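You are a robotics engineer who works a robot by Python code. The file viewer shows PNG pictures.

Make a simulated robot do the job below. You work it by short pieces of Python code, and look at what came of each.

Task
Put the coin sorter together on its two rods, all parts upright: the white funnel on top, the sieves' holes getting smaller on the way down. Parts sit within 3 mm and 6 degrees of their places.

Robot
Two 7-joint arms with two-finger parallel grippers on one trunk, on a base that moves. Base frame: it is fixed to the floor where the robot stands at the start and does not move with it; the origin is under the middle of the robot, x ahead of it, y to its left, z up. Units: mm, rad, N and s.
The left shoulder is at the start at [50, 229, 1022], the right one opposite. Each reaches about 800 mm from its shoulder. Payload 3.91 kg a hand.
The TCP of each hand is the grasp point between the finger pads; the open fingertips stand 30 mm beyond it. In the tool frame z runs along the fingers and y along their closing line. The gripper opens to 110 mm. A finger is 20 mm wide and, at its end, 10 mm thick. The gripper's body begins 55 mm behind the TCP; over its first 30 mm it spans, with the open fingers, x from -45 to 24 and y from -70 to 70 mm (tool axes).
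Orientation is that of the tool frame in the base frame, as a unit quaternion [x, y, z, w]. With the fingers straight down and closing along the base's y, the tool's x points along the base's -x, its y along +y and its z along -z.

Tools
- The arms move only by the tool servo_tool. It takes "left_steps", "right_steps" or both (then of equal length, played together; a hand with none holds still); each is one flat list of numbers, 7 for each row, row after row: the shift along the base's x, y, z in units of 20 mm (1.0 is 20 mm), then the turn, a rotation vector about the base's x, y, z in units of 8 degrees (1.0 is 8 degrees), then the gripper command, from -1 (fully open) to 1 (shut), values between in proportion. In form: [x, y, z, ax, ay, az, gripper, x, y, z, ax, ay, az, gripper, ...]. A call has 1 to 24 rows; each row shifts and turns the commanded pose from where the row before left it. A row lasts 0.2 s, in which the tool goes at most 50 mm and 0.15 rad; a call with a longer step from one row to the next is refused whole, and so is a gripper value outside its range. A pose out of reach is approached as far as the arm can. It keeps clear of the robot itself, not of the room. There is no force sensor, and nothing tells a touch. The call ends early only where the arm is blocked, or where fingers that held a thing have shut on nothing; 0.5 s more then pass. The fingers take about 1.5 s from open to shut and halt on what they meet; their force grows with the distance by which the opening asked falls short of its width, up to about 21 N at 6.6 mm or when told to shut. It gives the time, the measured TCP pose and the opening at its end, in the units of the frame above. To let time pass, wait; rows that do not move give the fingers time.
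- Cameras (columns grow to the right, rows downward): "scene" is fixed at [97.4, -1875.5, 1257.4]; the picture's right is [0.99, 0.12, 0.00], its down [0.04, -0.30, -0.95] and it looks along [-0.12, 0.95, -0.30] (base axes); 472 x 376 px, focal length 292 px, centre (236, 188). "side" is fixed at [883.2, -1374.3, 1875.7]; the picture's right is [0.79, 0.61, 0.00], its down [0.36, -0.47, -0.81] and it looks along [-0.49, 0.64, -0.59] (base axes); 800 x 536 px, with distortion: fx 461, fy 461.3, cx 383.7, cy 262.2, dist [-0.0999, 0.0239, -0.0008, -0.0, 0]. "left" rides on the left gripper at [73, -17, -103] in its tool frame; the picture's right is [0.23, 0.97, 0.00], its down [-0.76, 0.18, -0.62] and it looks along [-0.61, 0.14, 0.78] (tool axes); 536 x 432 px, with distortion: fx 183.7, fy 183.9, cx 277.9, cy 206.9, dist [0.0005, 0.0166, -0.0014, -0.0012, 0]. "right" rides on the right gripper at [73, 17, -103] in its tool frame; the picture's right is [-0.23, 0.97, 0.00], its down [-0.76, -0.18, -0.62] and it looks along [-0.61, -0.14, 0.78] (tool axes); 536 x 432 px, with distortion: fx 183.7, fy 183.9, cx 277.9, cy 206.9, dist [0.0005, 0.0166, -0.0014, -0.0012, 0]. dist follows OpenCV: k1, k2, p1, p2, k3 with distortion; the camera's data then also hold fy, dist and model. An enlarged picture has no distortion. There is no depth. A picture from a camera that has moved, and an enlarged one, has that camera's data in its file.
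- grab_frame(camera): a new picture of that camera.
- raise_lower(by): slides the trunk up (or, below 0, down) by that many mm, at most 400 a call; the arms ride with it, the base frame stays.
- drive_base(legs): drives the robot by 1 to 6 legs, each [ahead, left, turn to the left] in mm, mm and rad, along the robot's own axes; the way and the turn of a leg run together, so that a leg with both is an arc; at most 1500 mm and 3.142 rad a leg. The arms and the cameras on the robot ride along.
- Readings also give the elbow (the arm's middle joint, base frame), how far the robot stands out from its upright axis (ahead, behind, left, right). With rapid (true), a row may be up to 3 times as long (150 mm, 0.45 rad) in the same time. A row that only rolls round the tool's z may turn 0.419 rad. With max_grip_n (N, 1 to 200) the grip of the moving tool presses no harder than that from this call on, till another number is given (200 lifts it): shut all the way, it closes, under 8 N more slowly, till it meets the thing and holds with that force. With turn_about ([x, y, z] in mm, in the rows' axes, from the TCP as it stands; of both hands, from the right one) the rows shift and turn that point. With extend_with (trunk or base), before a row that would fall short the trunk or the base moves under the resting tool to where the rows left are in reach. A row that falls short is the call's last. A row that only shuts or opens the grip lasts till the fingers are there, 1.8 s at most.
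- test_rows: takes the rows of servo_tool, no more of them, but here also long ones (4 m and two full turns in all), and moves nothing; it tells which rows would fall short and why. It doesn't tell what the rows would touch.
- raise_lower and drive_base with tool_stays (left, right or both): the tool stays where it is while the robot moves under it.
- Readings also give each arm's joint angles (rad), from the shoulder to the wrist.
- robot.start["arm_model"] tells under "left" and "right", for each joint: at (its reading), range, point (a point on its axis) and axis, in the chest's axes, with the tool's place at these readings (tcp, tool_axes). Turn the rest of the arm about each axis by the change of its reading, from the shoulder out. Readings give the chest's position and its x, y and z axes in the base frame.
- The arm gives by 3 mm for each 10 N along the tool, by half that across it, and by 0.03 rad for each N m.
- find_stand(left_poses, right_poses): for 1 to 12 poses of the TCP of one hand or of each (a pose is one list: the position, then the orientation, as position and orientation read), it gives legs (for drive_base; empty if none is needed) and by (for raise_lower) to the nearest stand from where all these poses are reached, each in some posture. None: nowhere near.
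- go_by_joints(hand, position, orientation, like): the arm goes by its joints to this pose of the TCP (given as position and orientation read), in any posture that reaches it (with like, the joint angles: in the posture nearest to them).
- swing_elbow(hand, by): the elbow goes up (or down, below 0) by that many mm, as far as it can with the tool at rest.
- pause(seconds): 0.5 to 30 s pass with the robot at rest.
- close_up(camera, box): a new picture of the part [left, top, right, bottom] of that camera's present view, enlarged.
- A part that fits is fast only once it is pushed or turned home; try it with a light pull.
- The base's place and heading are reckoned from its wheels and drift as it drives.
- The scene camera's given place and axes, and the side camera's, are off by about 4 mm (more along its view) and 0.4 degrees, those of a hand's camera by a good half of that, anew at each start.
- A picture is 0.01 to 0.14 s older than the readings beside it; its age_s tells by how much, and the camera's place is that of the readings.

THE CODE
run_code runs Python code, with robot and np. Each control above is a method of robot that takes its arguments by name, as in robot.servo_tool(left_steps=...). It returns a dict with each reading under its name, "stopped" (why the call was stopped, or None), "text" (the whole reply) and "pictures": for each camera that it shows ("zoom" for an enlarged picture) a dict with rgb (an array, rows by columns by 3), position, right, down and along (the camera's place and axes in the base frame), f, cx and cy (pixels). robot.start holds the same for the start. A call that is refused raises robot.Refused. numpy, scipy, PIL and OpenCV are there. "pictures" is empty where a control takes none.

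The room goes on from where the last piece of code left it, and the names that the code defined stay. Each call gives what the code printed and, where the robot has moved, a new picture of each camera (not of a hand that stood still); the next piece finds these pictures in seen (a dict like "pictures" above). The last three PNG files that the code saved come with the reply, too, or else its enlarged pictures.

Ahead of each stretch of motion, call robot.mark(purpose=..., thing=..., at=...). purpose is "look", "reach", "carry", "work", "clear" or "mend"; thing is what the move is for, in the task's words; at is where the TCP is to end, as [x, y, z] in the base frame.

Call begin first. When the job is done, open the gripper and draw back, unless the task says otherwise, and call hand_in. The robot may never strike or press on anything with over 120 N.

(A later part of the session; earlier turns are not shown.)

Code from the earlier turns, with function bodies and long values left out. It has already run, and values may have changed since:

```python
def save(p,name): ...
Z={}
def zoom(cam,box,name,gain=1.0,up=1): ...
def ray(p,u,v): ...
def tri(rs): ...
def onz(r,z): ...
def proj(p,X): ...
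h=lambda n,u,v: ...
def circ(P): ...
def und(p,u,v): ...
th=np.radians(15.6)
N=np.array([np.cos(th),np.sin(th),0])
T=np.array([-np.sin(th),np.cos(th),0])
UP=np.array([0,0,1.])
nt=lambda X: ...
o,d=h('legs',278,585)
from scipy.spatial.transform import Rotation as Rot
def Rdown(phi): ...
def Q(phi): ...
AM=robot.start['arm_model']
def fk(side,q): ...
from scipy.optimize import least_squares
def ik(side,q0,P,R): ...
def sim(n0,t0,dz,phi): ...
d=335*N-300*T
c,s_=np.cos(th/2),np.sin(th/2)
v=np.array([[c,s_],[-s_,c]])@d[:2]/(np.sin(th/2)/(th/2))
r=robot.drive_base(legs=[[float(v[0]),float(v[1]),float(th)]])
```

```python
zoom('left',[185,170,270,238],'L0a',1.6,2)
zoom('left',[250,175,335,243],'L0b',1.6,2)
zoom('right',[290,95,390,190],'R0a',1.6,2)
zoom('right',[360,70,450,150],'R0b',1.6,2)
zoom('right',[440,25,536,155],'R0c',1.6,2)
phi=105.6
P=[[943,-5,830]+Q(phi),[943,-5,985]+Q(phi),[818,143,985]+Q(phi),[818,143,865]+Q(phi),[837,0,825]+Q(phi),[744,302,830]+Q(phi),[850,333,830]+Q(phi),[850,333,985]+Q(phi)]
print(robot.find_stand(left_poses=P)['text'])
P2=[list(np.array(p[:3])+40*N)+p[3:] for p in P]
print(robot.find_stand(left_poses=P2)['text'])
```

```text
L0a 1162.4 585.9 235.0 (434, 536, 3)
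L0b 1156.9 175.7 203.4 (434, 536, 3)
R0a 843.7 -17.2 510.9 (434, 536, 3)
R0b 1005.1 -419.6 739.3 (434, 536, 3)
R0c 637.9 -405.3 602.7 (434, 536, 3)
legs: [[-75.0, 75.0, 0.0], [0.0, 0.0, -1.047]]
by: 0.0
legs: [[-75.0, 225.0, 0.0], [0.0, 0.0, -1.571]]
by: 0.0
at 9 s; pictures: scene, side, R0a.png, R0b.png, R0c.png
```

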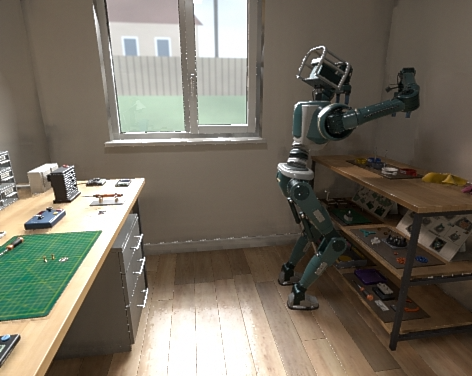

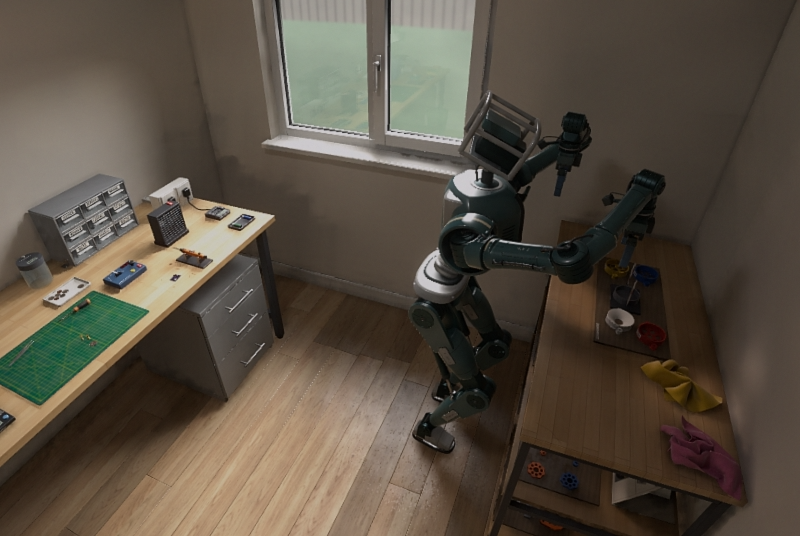

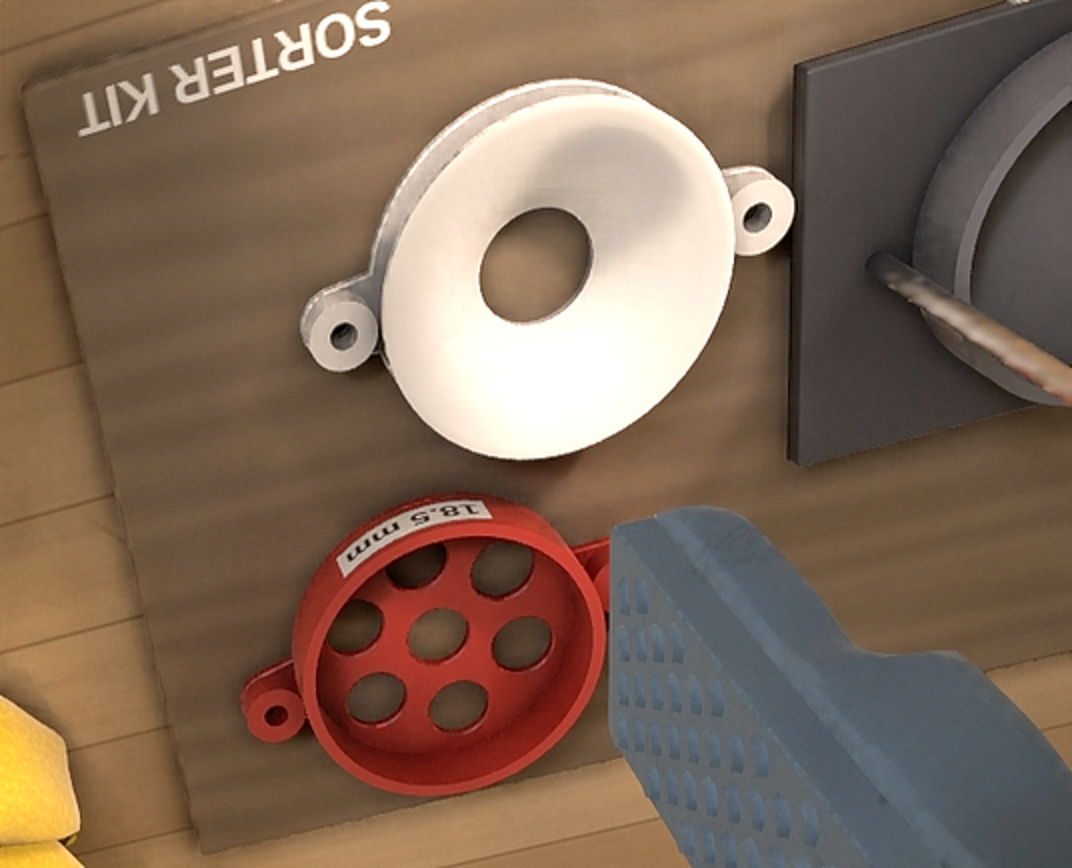

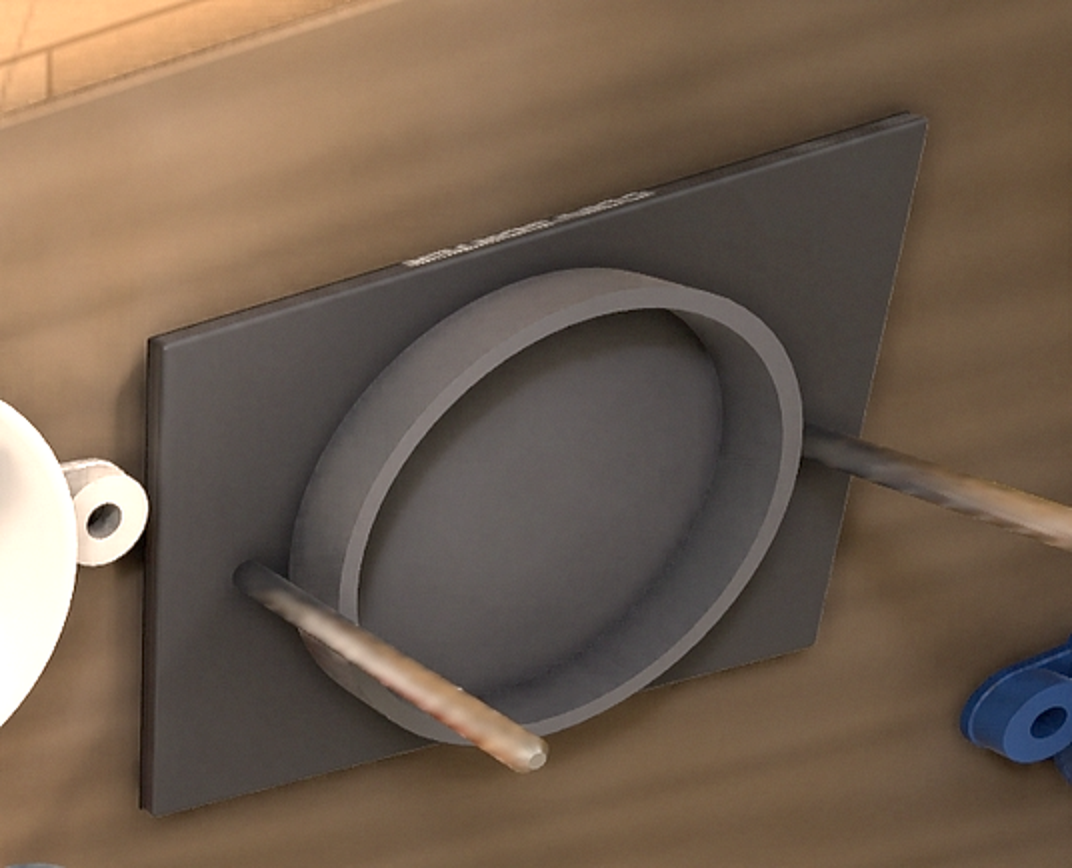

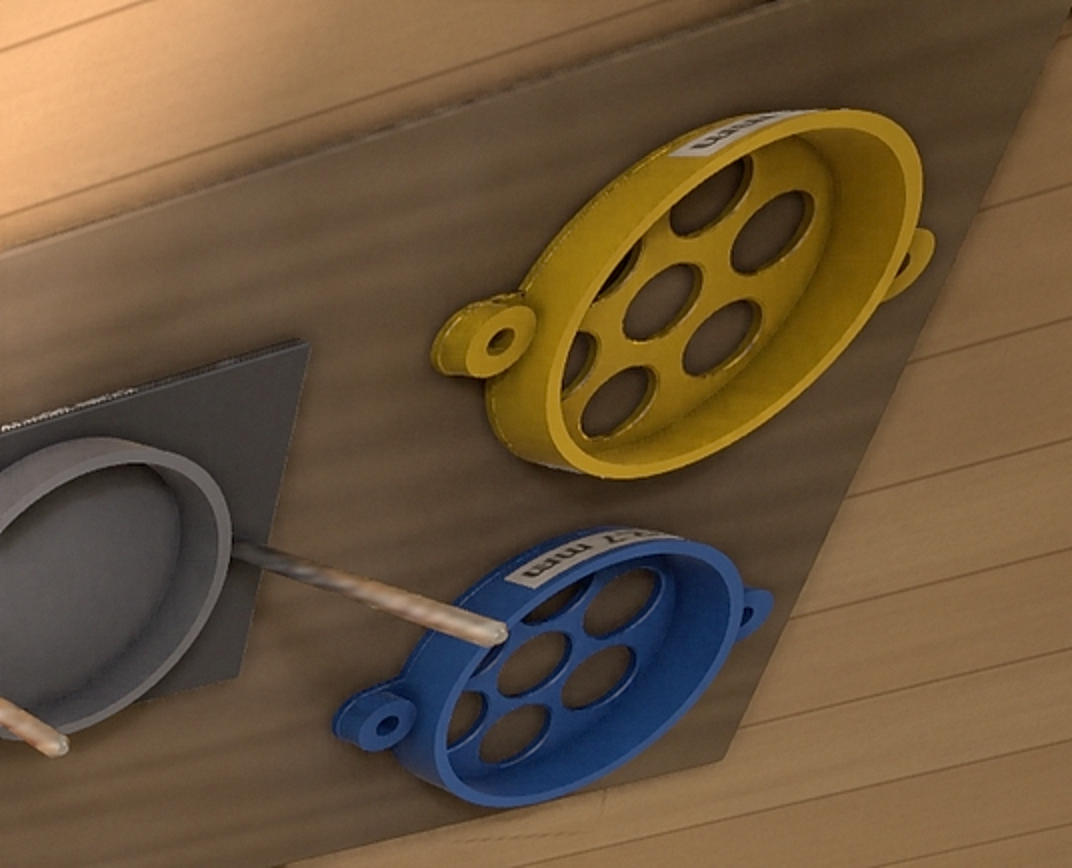

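View /workdir/runs/start0/L0a.png

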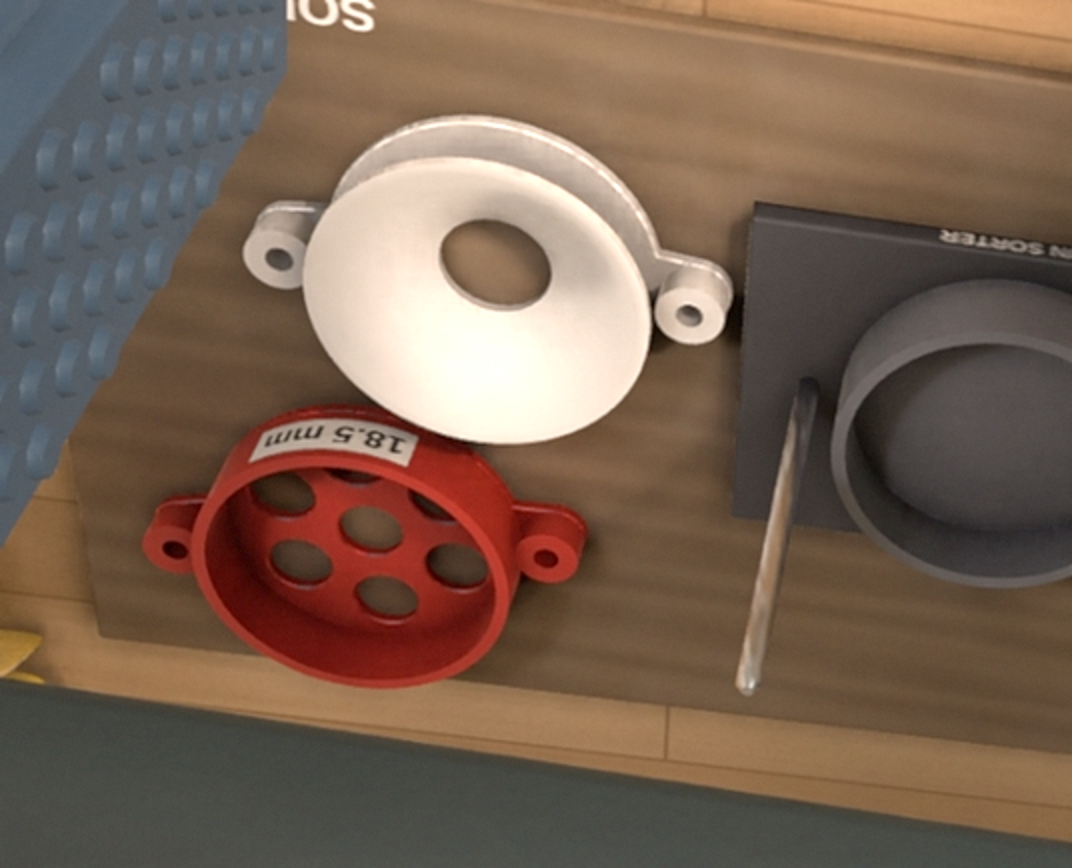

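View /workdir/runs/start0/L0b.png

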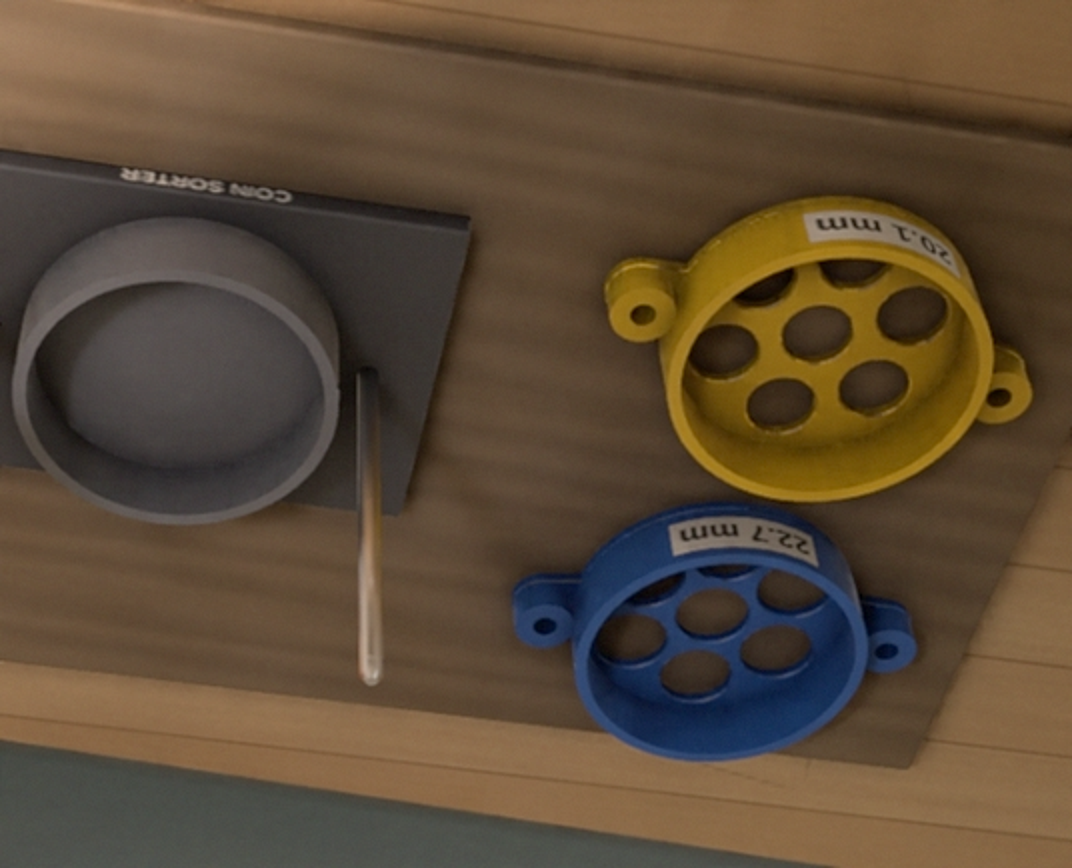

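```python
pairs={'w-':(('L0a',279,260),('R0a',343,337)),'w+':(('L0a',689,315),('R0a',757,217)),'r-':(('L0a',174,549),('R0a',275,715)),
'tip-':(('L0a',747,691),('R0b',536,760)),'tip+':(('L0b',371,680),('R0c',502,635)),'y-':(('L0b',643,315),('R0c',500,342)),'b-':(('L0b',545,626),('R0c',387,726)),
'c1':(('L0a',755,221),('R0b',163,348)),'c2':(('L0b',470,232),('R0b',926,124)),'c3':(('L0a',732,516),('R0b',156,815)),'c4':(('L0b',401,514),('R0b',815,646)),'m1':(('L0b',909,767),('R0c',722,761)),'m2':(('L0a',101,637),('R0a',203,853))}
for k,(a,b) in pairs.items(): print(k,tri([h(*a),h(*b)]))
robot.mark(purpose='reach',thing='red sieve (18.5 mm holes)',at=[565,-35,1226])
r=robot.drive_base(legs=[[-14,22,-0.44]]); print(r['text']); last=r
```

```text
w- (array([842.3, -52.9, 821.3]), [0.8, 0.8])
w+ (array([813.4,  49.3, 821. ]), [0.3, 0.3])
r- (array([956.6, -58.9, 819.3]), [1.0, 1.0])
tip- (array([826.7,  87.2, 934.4]), [0.3, 0.3])
tip+ (array([797.6, 189.2, 934.8]), [0.2, 0.2])
y- (array([743.3, 246.1, 820.2]), [0.5, 0.5])
b- (array([859.5, 279.4, 818.4]), [0.5, 0.5])
c1 (array([782.1,  55.6, 814.4]), [0.6, 0.6])
c2 (array([744.1, 193.9, 812.6]), [0.7, 0.7])
c3 (array([880.9,  83.3, 813.6]), [0.1, 0.1])
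c4 (array([843.7, 222.7, 811.1]), [0.7, 0.7])
m1 (array([879.4, 430.1, 800.9]), [1.4, 1.4])
m2 (array([1017.4,  -74.6,  804. ]), [1.4, 1.4])
clock: 10.6
left_position: [564.9, -38.6, 1225.7]
left_orientation: [0.11, 0.994, -0.001, 0.0]
left_finger_gap: 109.9
left_joint angles: [2.117, 0.744, -1.084, 2.094, 2.431, -2.011, 1.662]
left_elbow: [632.0, 215.7, 1271.9]
right_position: [723.1, -331.8, 1184.0]
right_orientation: [0.111, 0.994, -0.001, 0.0]
right_finger_gap: 110.1
right_joint angles: [1.902, 0.38, -1.29, 1.4, -1.309, 2.009, -2.019]
right_elbow: [540.6, -532.8, 1243.2]
trunk travel left (down, up): [-361.0, 142.0]
robot x, y, heading: [294.0, -143.8, -0.216]
stands out: [506.0, 295.0, 495.0, 395.0]
chest position: [292.9, -141.5, 1141.7]
chest axes: [[0.9754, -0.2203, 0.0004], [0.2203, 0.9754, -0.0004], [-0.0003, 0.0004, 1.0]]
at 11 s; pictures: scene, right, left, side
```

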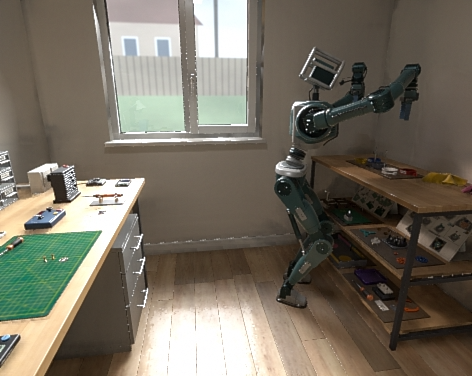

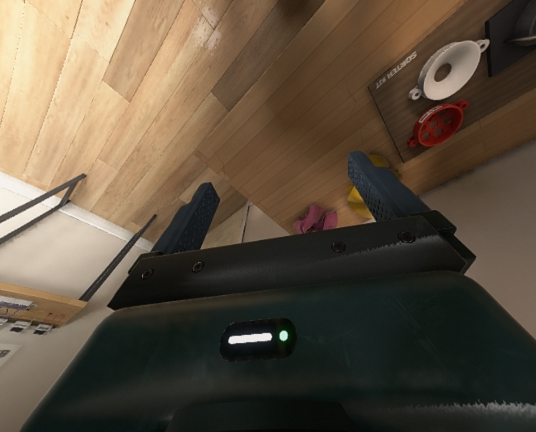

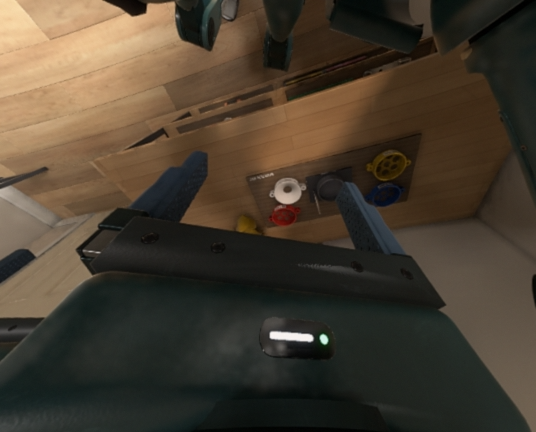

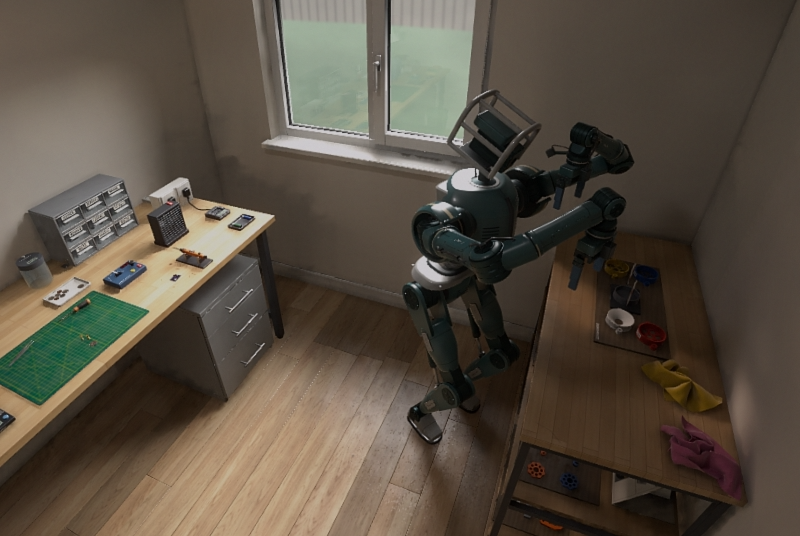

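```python
zoom('right',[400,30,500,155],'R1a',1.6,2)
zoom('left',[255,162,345,234],'L1a',1.6,2)
zoom('left',[340,142,425,212],'L1b',2.0,2)
def rows_to(P0,ph0,W,g):
    out=[];P=np.array(P0,float);ph=ph0
    for w in W:
        out+=list((np.array(w[:3])-P)/20)+[0,0,(w[3]-ph)/8,g];P=np.array(w[:3],float);ph=w[3]
    return [float(x) for x in out]
W=[(938,-10,960,111),(938,-10,835,111),(938,-10,985,111),(812,138,985,106),(812,138,875,106),(812,138,985,106),(738,299,960,96),(738,299,835,96),(738,299,985,96),(812,138,985,106),(843,330,985,108),(843,330,835,108),(843,330,985,108),(812,138,985,106),(828,-2,985,106),(828,-2,830,106)]
print(robot.test_rows(left_steps=rows_to(last['left_position'],167.4,W,-1))['text'])
```

```text
R1a 655.6 -328.4 611.4 (434, 536, 3)
L1a 1092.7 136.2 269.4 (434, 536, 3)
L1b 1139.6 -379.0 401.3 (434, 536, 3)
every row is in reach
at 11 s; pictures: scene, side, R1a.png, L1a.png, L1b.png
```

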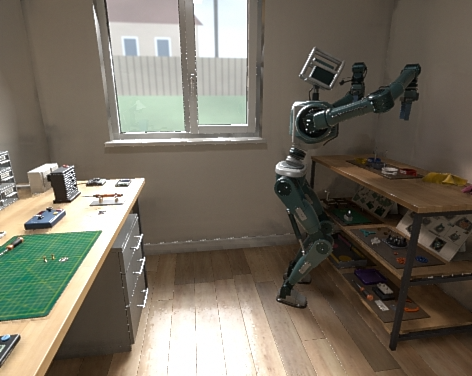

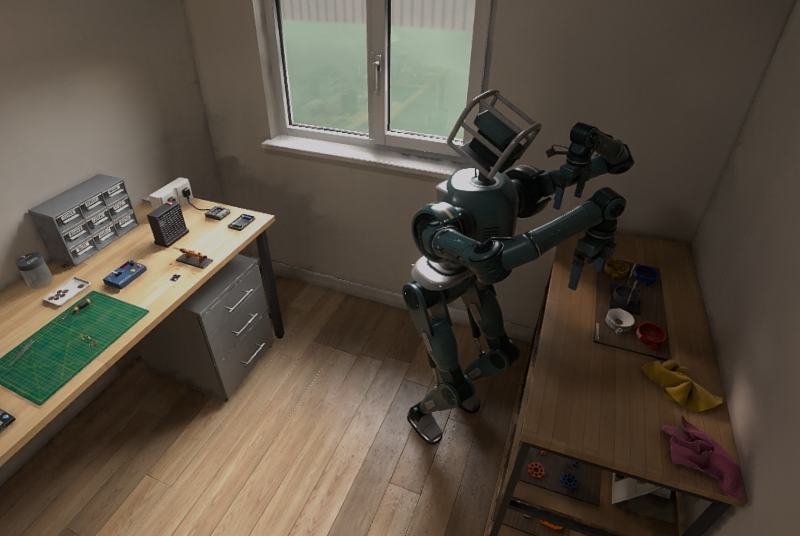

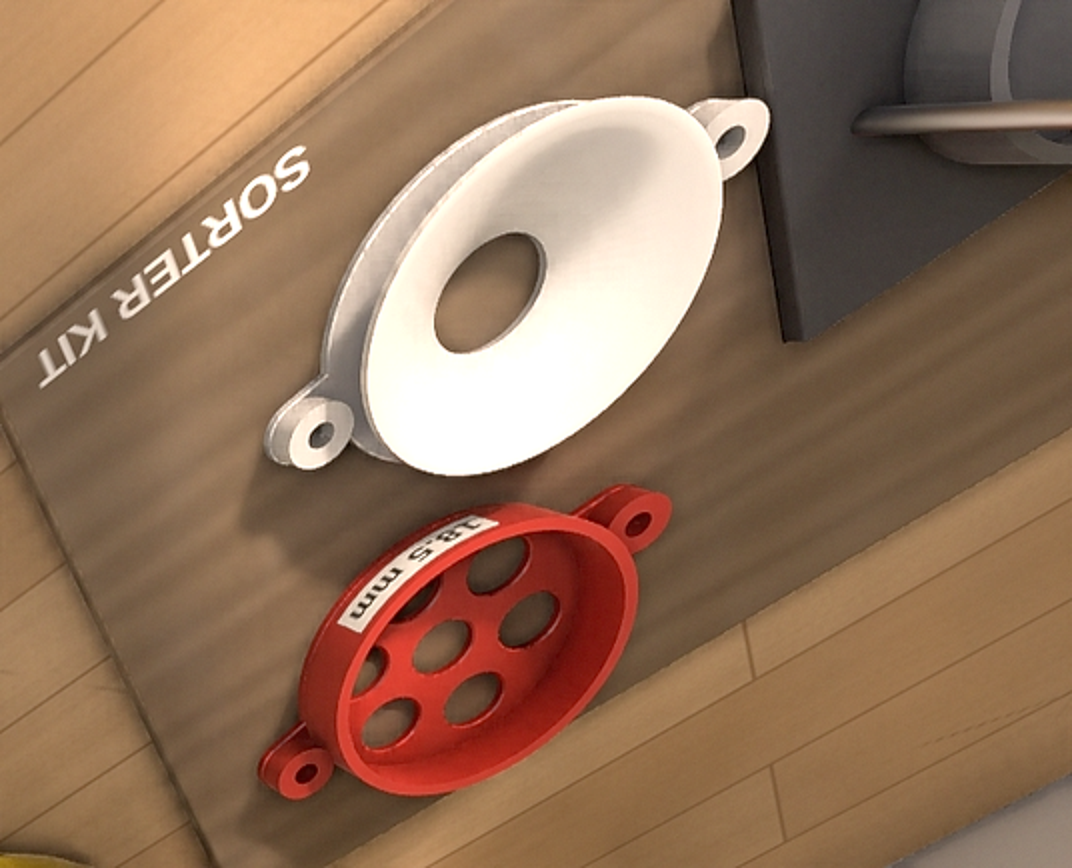

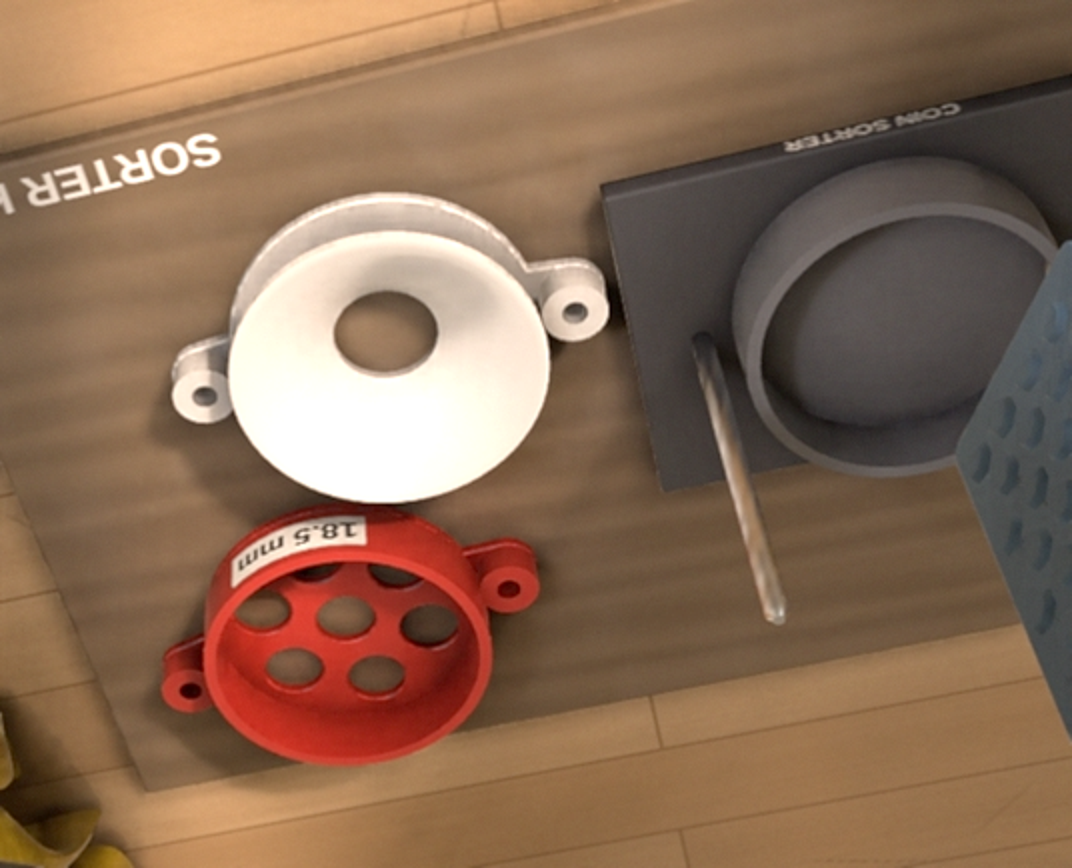

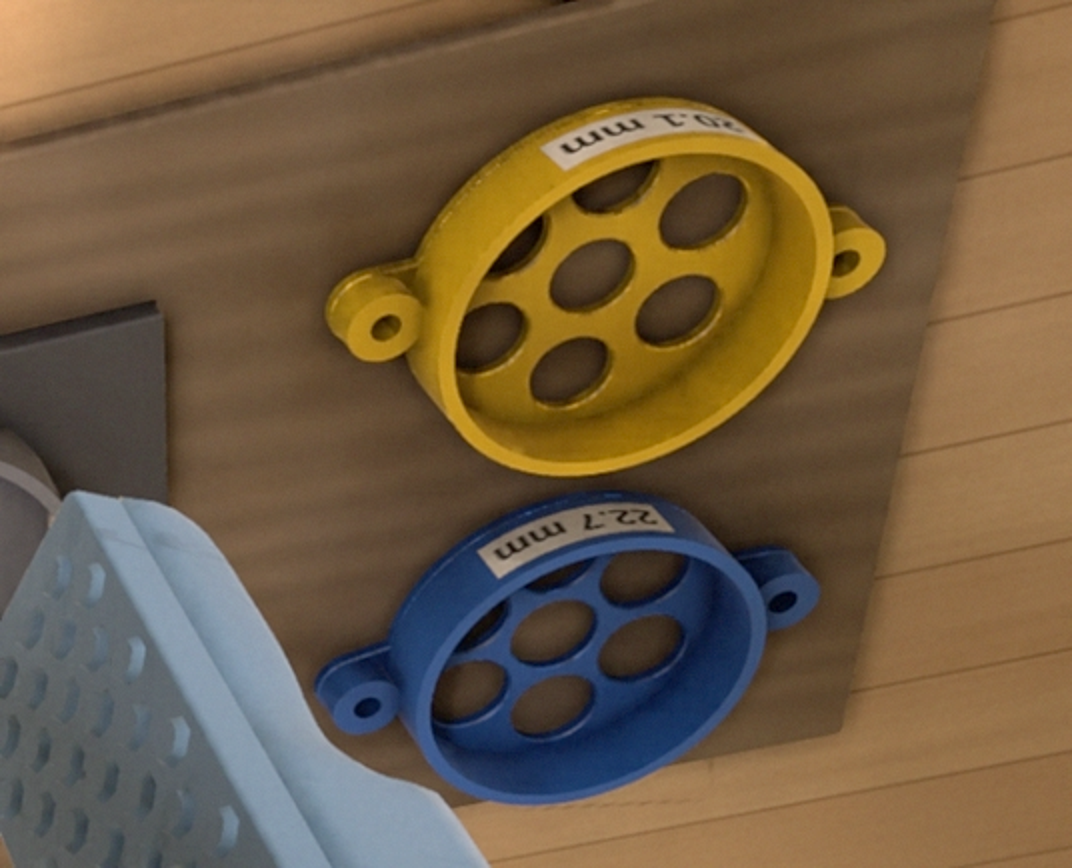

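```python
pairs1={'w-':(('L1a',205,396),('R1a',321,434)),'w+':(('L1a',574,313),('R1a',734,139)),'r-':(('L1a',190,691),('R1a',307,774)),'r+':(('L1a',509,589),('R1a',638,523))}
X1={}
for k,(a,b) in pairs1.items(): X1[k],e=tri([h(*a),h(*b)]); print(k,X1[k],e)
for k,a in {'y-':('L1b',386,327),'y+':('L1b',846,263),'b-':('L1b',367,709),'b+':('L1b',783,602)}.items(): X1[k]=onz(h(*a),820); print(k,X1[k].round(1))
print(onz(h('L1a',778,619),934).round(1))
PART={}
for c in 'wryb':
    d=X1[c+'+']-X1[c+'-']; PART[c]=np.r_[((X1[c+'+']+X1[c+'-'])/2)[:2],np.degrees(np.arctan2(d[1],d[0]))]; print(c,PART[c].round(1),np.linalg.norm(d).round(1))
```

```text
w- [844.  -55.2 817. ] [0.0, 0.0]
w+ [814.9  47.1 818.9] [0.5, 0.5]
r- [959.  -61.3 816. ] [0.3, 0.3]
r+ [916.2  36.8 815.9] [0.3, 0.3]
y- [742.9 243.  820. ]
y+ [725.4 348.  820. ]
b- [858.4 274.8 820. ]
b+ [822.5 374.6 820. ]
[826.  84. 934.]
w [829.4  -4.1 105.9] 106.4
r [937.6 -12.2 113.6] 107.0
y [734.1 295.5  99.5] 106.4
b [840.4 324.7 109.8] 106.1
at 11 s; pictures: none, as the robot has not moved
```

```python
def pose(r): return np.array(r['left_position'],float),Rot.from_quat(r['left_orientation']).as_matrix()
def azim(R): return np.degrees(np.arctan2(R[1,0],R[0,0]))
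def show(r):
    P,R=pose(r); print('t',r['clock'],'P',P,'az',round(azim(R),2),'tilt',np.degrees(R[:2,2]).round(2),'gap',r['left_finger_gap'],'stop',r['stopped'],'q',r['left_joint angles'],'elb',r['left_elbow'],'chest',r['chest position'])
def bez(C,s):
    C=np.array(C,float)
    while len(C)>1: C=C[:-1]*(1-s)+C[1:]*s
    return C[0]
def curve(C,n):
    S=np.array([bez(C,s) for s in np.linspace(0,1,400)]); return resample(S,n)
def resample(S,n):
    L=np.r_[0,np.cumsum(np.linalg.norm(np.diff(S,axis=0),axis=1))]+np.arange(len(S))*1e-9
    u=np.linspace(0,1,n+1); u=0.25*u+0.75*(3*u**2-2*u**3)
    return np.stack([np.interp(u*L[-1],L,S[:,k]) for k in range(3)],1),u
def mkrows(pts,u,rv,g0,g1):
    rows=[]
    for i in range(1,len(pts)):
        rows+=list((pts[i]-pts[i-1])/20)+list(np.degrees(rv)*(u[i]-u[i-1])/8)+[g0+(g1-g0)*u[i]]
    return [float(x) for x in rows]
CP,CR=pose(last)   # commanded pose as I track it
def go(C,R1,n,g0,g1=None,pts=None,**kw):
    global CP,CR,last
    if pts is None: pts,u=curve([CP]+list(C),n)
    else: pts,u=pts
    rv=Rot.from_matrix(R1@CR.T).as_rotvec()
    r=robot.servo_tool(left_steps=mkrows(pts,u,rv,g0,g0 if g1 is None else g1),**kw); last=r
    CP,CR=pts[-1].copy(),R1.copy()
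    if r['stopped']: print(r['text']); CP,CR=pose(r)
    show(r); print('cmd',CP.round(1),round(azim(CR),2)); return r
tgt=np.array([937.6,-12.2,895])
robot.mark(purpose='reach',thing='red sieve (18.5 mm holes)',at=tgt.tolist())
r=go([[820,-30,1130],tgt+[0,0,110],tgt],Rdown(113.6),17,-0.8)
```

```text
t 14.5 P [936.  -12.4 894.6] az 113.67 tilt [-0.06 -0.1 ] gap 98.8 stop None q [1.529, 0.565, -1.7, 1.014, 1.625, -1.424, -0.49] elb [692.9, 156.7, 1128.2] chest [293.3, -141.9, 1141.7]
cmd [937.6 -12.2 895. ] 113.6
at 14 s; pictures: scene, left, side
```

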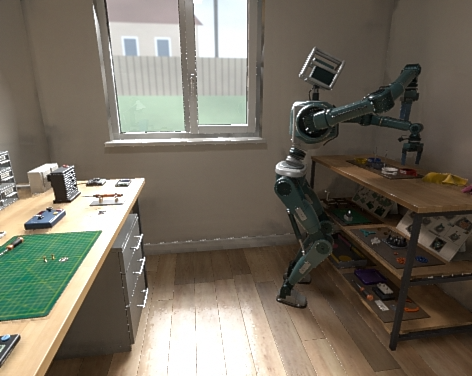

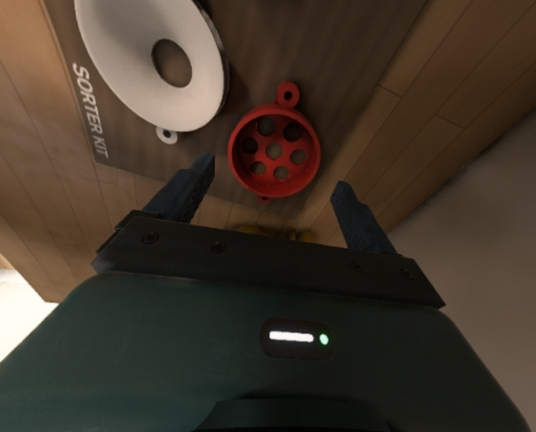

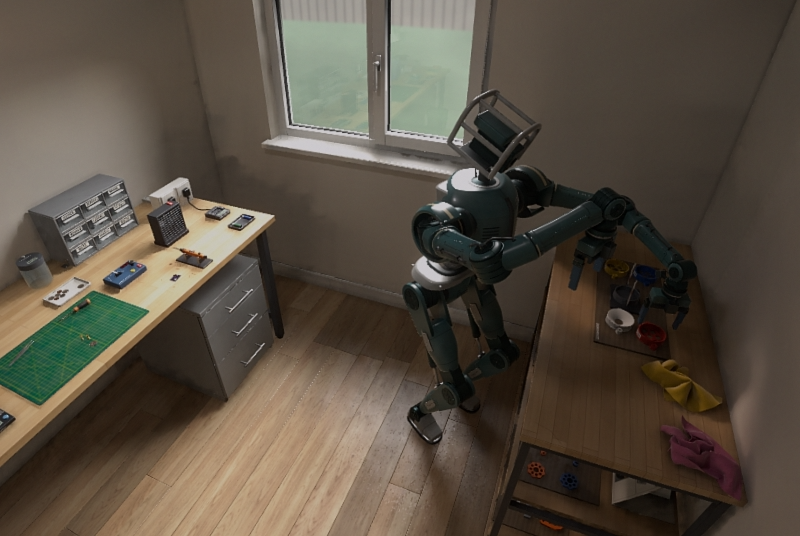

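```python
POSE={}
def zl(box,name,gain=2.0):
    p=zoom('left',box,name,gain,2); POSE[name]=pose(last); return p
zl([190,72,362,212],'L2a')
zl([70,0,240,150],'L2b')
zoom('right',[400,30,500,155],'R2a',2.0,2)
zoom('side',[615,290,695,352],'si3',2.0,2)
zoom('scene',[380,140,435,184],'sc3',1.5,2)
zl([190,72,362,212],'L2a');
```

```text
L2a 573.0 273.4 417.3 (434, 536, 3)
L2b 547.1 621.9 596.9 (434, 536, 3)
R2a 655.6 -328.4 611.4 (434, 536, 3)
si3 3763.2 -1902.7 -233.2 (538, 800, 3)
sc3 2491.6 -1229.5 410.2 (376, 472, 3)
L2a 573.0 273.4 417.3 (434, 536, 3)
at 14 s; pictures: si3.png, sc3.png, L2a.png
```

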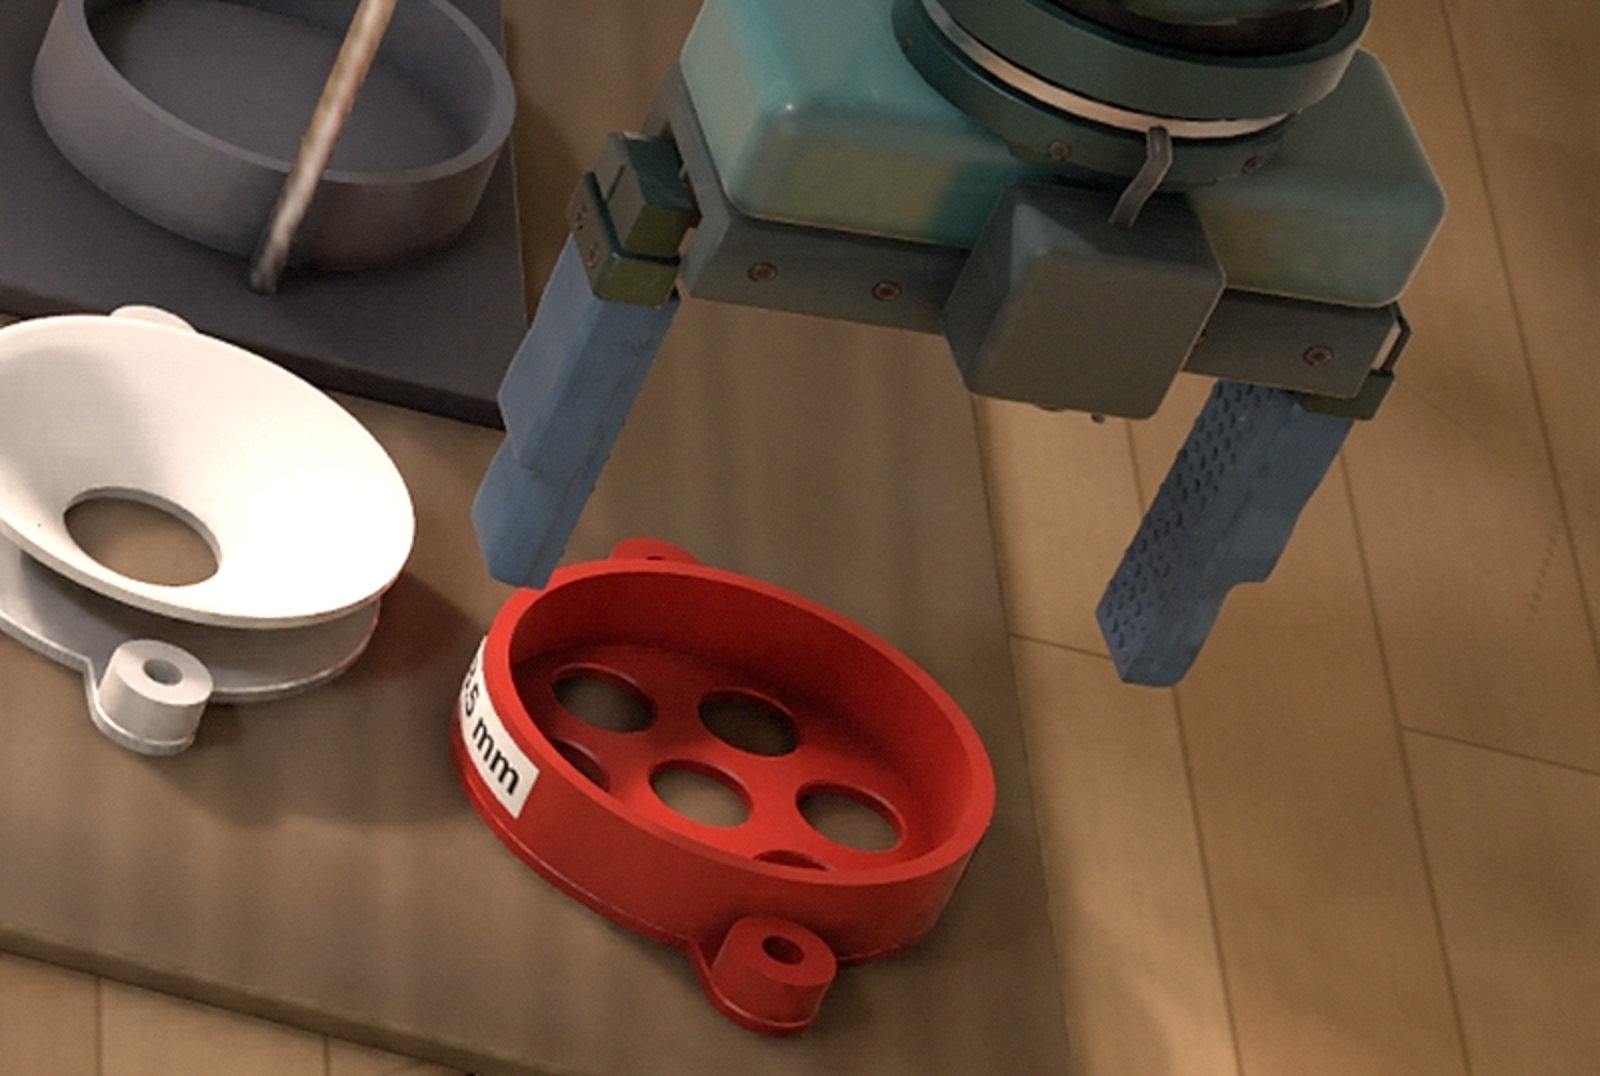

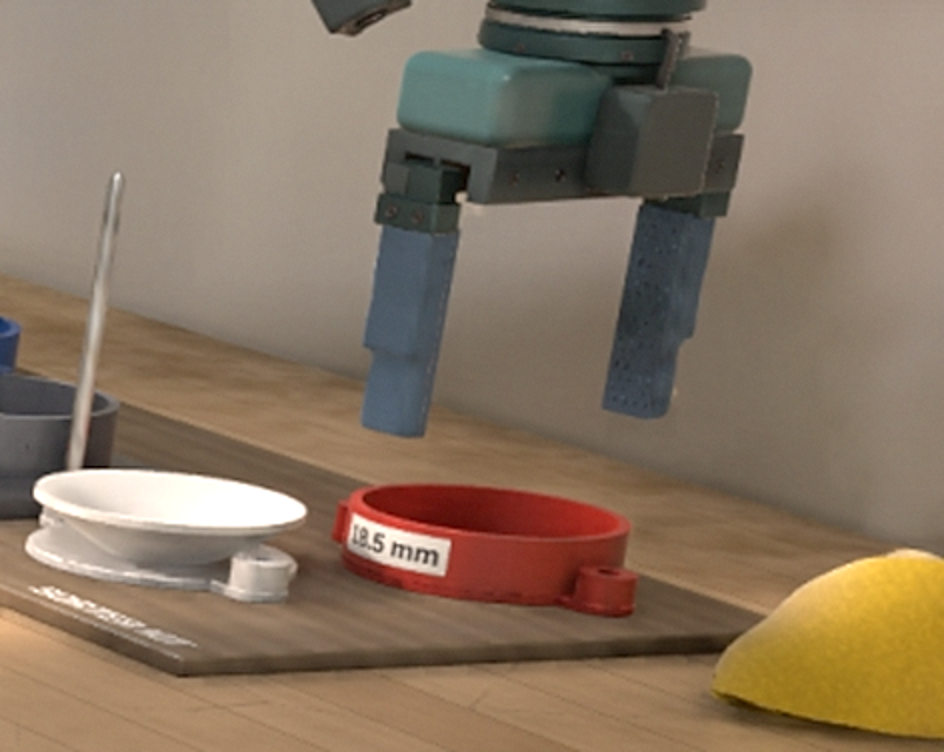

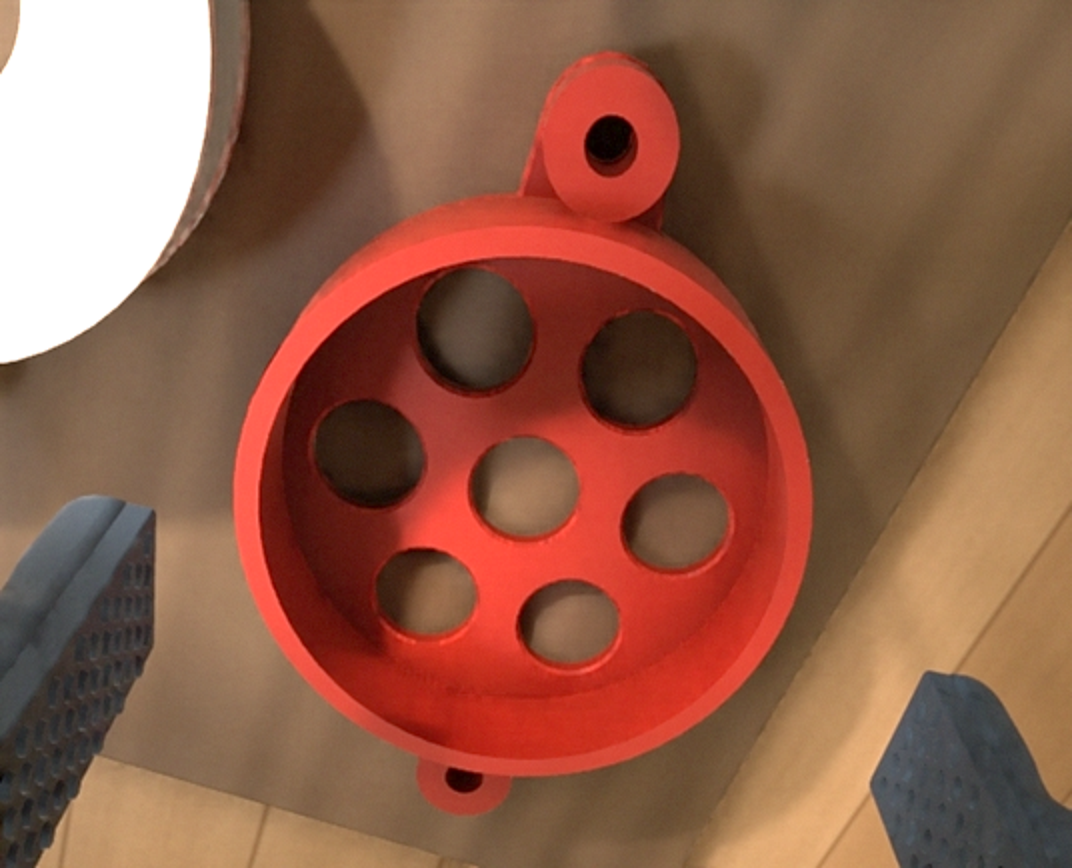

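```python
from scipy.ndimage import map_coordinates,gaussian_filter
G=dict(Ro=44.,Ri=40.,H=24.,L=53.,Hl=15.,rl=9.,rh=3.4,Rp=26.,tf=3.,Hw=26.,Rw=44.,rw=15.,Hg=26.)
HOLE=dict(r=18.5,y=20.1,b=22.7)
def circles(k,G):
    C=[]
    if k in 'ryb':
        C+=[(0,0,G['H'],G['Ro'],90,'rim'),(0,0,G['H'],G['Ri'],90,'rim')]
    if k=='w': C+=[(0,0,G['Hw'],G['Rw'],90,'far'),(0,0,0,G['rw'],40,'wb')]
    if k=='g': return [(0,0,G['Hg'],G['Ro'],90,'rim'),(0,0,G['Hg'],G['Ri'],90,'rim')]
    for s in (1,-1): C+=[(s*G['L'],0,G['Hl'],G['rl'],36,'lug'),(s*G['L'],0,G['Hl'],G['rh'],24,'lug')]
    if k in 'ryb':
        for a,rr in [(0,0)]+[(np.radians(30+60*i),G['Rp']) for i in range(6)]:
            C+=[(rr*np.cos(a),rr*np.sin(a),G['tf'],HOLE[k]/2,20,'ht'),(rr*np.cos(a),rr*np.sin(a),0,HOLE[k]/2,20,'hb')]
    return C
def samples(k,G):
    P=[];Tn=[];tag=[]
    for x,y,z,r,n,t in circles(k,G):
        a=np.arange(n)*2*np.pi/n
        P.append(np.c_[x+r*np.cos(a),y+r*np.sin(a),np.full(n,z)]);Tn.append(np.c_[-np.sin(a),np.cos(a),0*a]);tag+=[t]*n
    return np.vstack(P),np.vstack(Tn),np.array(tag)
def visible(k,G,P,Tn,tag,cam):
    d=cam-P; Hh={'w':G['Hw'],'g':G['Hg']}.get(k,G['H']); ok=np.ones(len(P),bool)
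    nrm=np.c_[Tn[:,1],-Tn[:,0]]; face=(nrm*d[:,:2]).sum(1)/np.abs(d[:,2])
    top=P+d*((Hh-P[:,2])/d[:,2])[:,None]; rt=np.linalg.norm(top[:,:2],axis=1)
    ok&=~((tag=='lug')&(rt<G['Ro']+1.2))
    hs=(tag=='ht')|(tag=='hb')|(tag=='wb'); ok&=~(hs&(rt>G['Ri']-1.5))
    ok&=~((tag=='ht')&(face<0.05)); ok&=~(((tag=='hb')|(tag=='wb')|(tag=='far'))&(face>-0.03))
    return ok
def edges(p,X,Tw,w,thr=2.0):
    if 'sm' not in p: p['sm']=gaussian_filter(255*(np.asarray(p['rgb'],float)/255)**0.8,(0.7,0.7,0))
    im=p['sm']; uv=proj(p,X); t=proj(p,X+0.01*Tw)-uv; t/=np.linalg.norm(t,axis=1)[:,None]; n=np.c_[t[:,1],-t[:,0]]
    s=np.arange(-w-1,w+1.01,0.25); prof=0
    for o in (-1.5,-0.5,0.5,1.5):
        q=uv[:,None]+n[:,None]*s[None,:,None]+o*t[:,None]-0.5
        prof=prof+np.stack([map_coordinates(im[...,c],[q[...,1],q[...,0]],order=1,mode='nearest') for c in range(3)],-1)/4
    g=np.linalg.norm(prof[:,4:]-prof[:,:-4],axis=-1); ss=s[2:-2]
    i=np.argmax(g*np.exp(-0.5*(ss/w)**2),1)
    ar=np.arange(len(X))
    for _ in range(4):
        i=np.clip(i,1,len(ss)-2); i=i+(g[ar,i+1]>g[ar,i]).astype(int)-(g[ar,i-1]>g[ar,i]).astype(int)
    ok=(i>1)&(i<len(ss)-2); i=np.clip(i,2,len(ss)-3); a,b,c=g[ar,i-2],g[ar,i],g[ar,i+2]
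    off=ss[i]+np.clip(0.25*(a-c)/np.minimum(a-2*b+c,-1e-6),-.5,.5)
    Hh,Ww=im.shape[:2]; ok&=(b>thr)&(uv[:,0]>3)&(uv[:,0]<Ww-3)&(uv[:,1]>3)&(uv[:,1]<Hh-3)
    return uv+n*off[:,None],n,ok
def Rz(deg): return Rot.from_euler('z',deg,degrees=True).as_matrix()
def adj(p,d):
    R=Rot.from_rotvec(d[3:]).as_matrix(); q=dict(p); q['position']=np.array(p['position'])+d[:3]
    M=np.c_[p['right'],p['down'],p['along']]; U,_,Vt=np.linalg.svd(M); M=R@U@Vt
    q['right'],q['down'],q['along']=M.T; return q
# point bundle first
obs=[]
for k,v in list(pairs.items())+list(pairs1.items()): obs+=[(k,)+a for a in v]
obs+=[('r+','L0a',547,558),('y+','L0b',1000,398),('b+','L0b',887,651),('y-','L1b',386,327),('y+','L1b',846,263),('b-','L1b',367,709),('b+','L1b',783,602),('tip-','L1a',778,619),('m1','L1b',840,732),('m2','L1a',147,792),
('r+','L2a',611,146),('r-','L2a',463,778),('m2','R1a',222,868),
('tip+','si1',881,231),('tip-','si1',903,523),('y-','si1',518,429),('b-','si1',1108,556),('c1','si1',433,975),('c2','si1',441,572),('c4','si1',958,681),('m1','si1',1327,321),('r-','si2',1143,872),('w-','si2',519,592),('c3','si2',892,325),
('tip+','sc1',543,129),('tip-','sc1',715,175),('y-','sc1',321,377),('b-','sc1',588,368),('c1','sc1',572,503),('c2','sc1',358,423),('r-','sc2',746,486),('w-','sc2',400,473)]
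obs=[o for o in obs if o[:2]!=('m2','R1a')]
grp=lambda n:n[:2]
GR=['L0','R0','L1','R1','L2','si','sc']; sig={'L0':(4,.008),'R0':(4,.008),'L1':(1.5,.003),'R1':(2,.004),'L2':(1,.003),'si':(8,.01),'sc':(8,.01)}
names=sorted({o[0] for o in obs}); X0=np.array([tri([h(*o[1:]) for o in obs if o[0]==k])[0] for k in names])
for k in ('y+','b+'): X0[names.index(k)]=X1[k]
def f(x):
    D=x[:42].reshape(7,6); X=x[42:].reshape(-1,3); r=[]
    cams={n:adj(Z[n],D[GR.index(grp(n))]) for n in {o[1] for o in obs}}
    for k,n,u,v in obs: r+=list((proj(cams[n],X[names.index(k)])-[u/2,v/2])/(0.5 if k[0] not in 'cm' else 1.2))
    for g,d in zip(GR,D): r+=list(d[:3]/sig[g][0])+list(d[3:]/sig[g][1])
    zs=[X[names.index(c+s),2] for c in 'ryb' for s in '+-']; r+=list((zs-np.mean(zs))/0.1)
    return np.array(r)
s=least_squares(f,np.r_[np.zeros(42),X0.ravel()],loss='soft_l1',x_scale='jac'); D=dict(zip(GR,s.x[:42].reshape(7,6))); XB=dict(zip(names,s.x[42:].reshape(-1,3)))
for g in GR: print(g,D[g][:3].round(1),np.degrees(D[g][3:]).round(2))
for k in names: print(k,XB[k].round(1))
print(np.abs(s.fun).max(),[np.linalg.norm(XB[c+'+']-XB[c+'-']).round(2) for c in ['r','y','b','w','tip']])
```

```text
L0 [-1.9 -1.7 -1.8] [ 0.05 -0.26 -0.41]
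R0 [ 2.5 -2.4 -1.3] [-0.05  0.1   0.12]
L1 [ 0.1 -0.   0.5] [-0.07 -0.1  -0.08]
R1 [ 0.7  0.5 -0.6] [-0.01 -0.08  0.24]
L2 [-0.1  0.1  0.1] [0.   0.01 0.04]
si [-2.6 -0.6  3.2] [0.09 0.33 0.01]
sc [-3.   0.7  0.3] [ 0.2  0.3 -0.2]
b+ [823.5 372.9 821.4]
b- [859.1 273.1 821.4]
c1 [782.3  51.8 814.2]
c2 [744.6 189.4 813.9]
c3 [881.4  79.4 814.7]
c4 [843.4 217.  814.5]
m1 [878.2 421.  805.9]
m2 [1013.8  -78.5  808.7]
r+ [913.4  34.7 821.3]
r- [955.8 -62.6 821.4]
tip+ [798.7 185.4 934.4]
tip- [827.1  83.1 934.7]
w+ [813.8  45.4 822.2]
w- [842.7 -56.4 821.5]
y+ [726.5 346.2 821.4]
y- [744.  241.6 821.4]
3.170228270453748 [np.float64(106.17), np.float64(106.07), np.float64(105.89), np.float64(105.87), np.float64(106.12)]
at 14 s; pictures: none, as the robot has not moved
```

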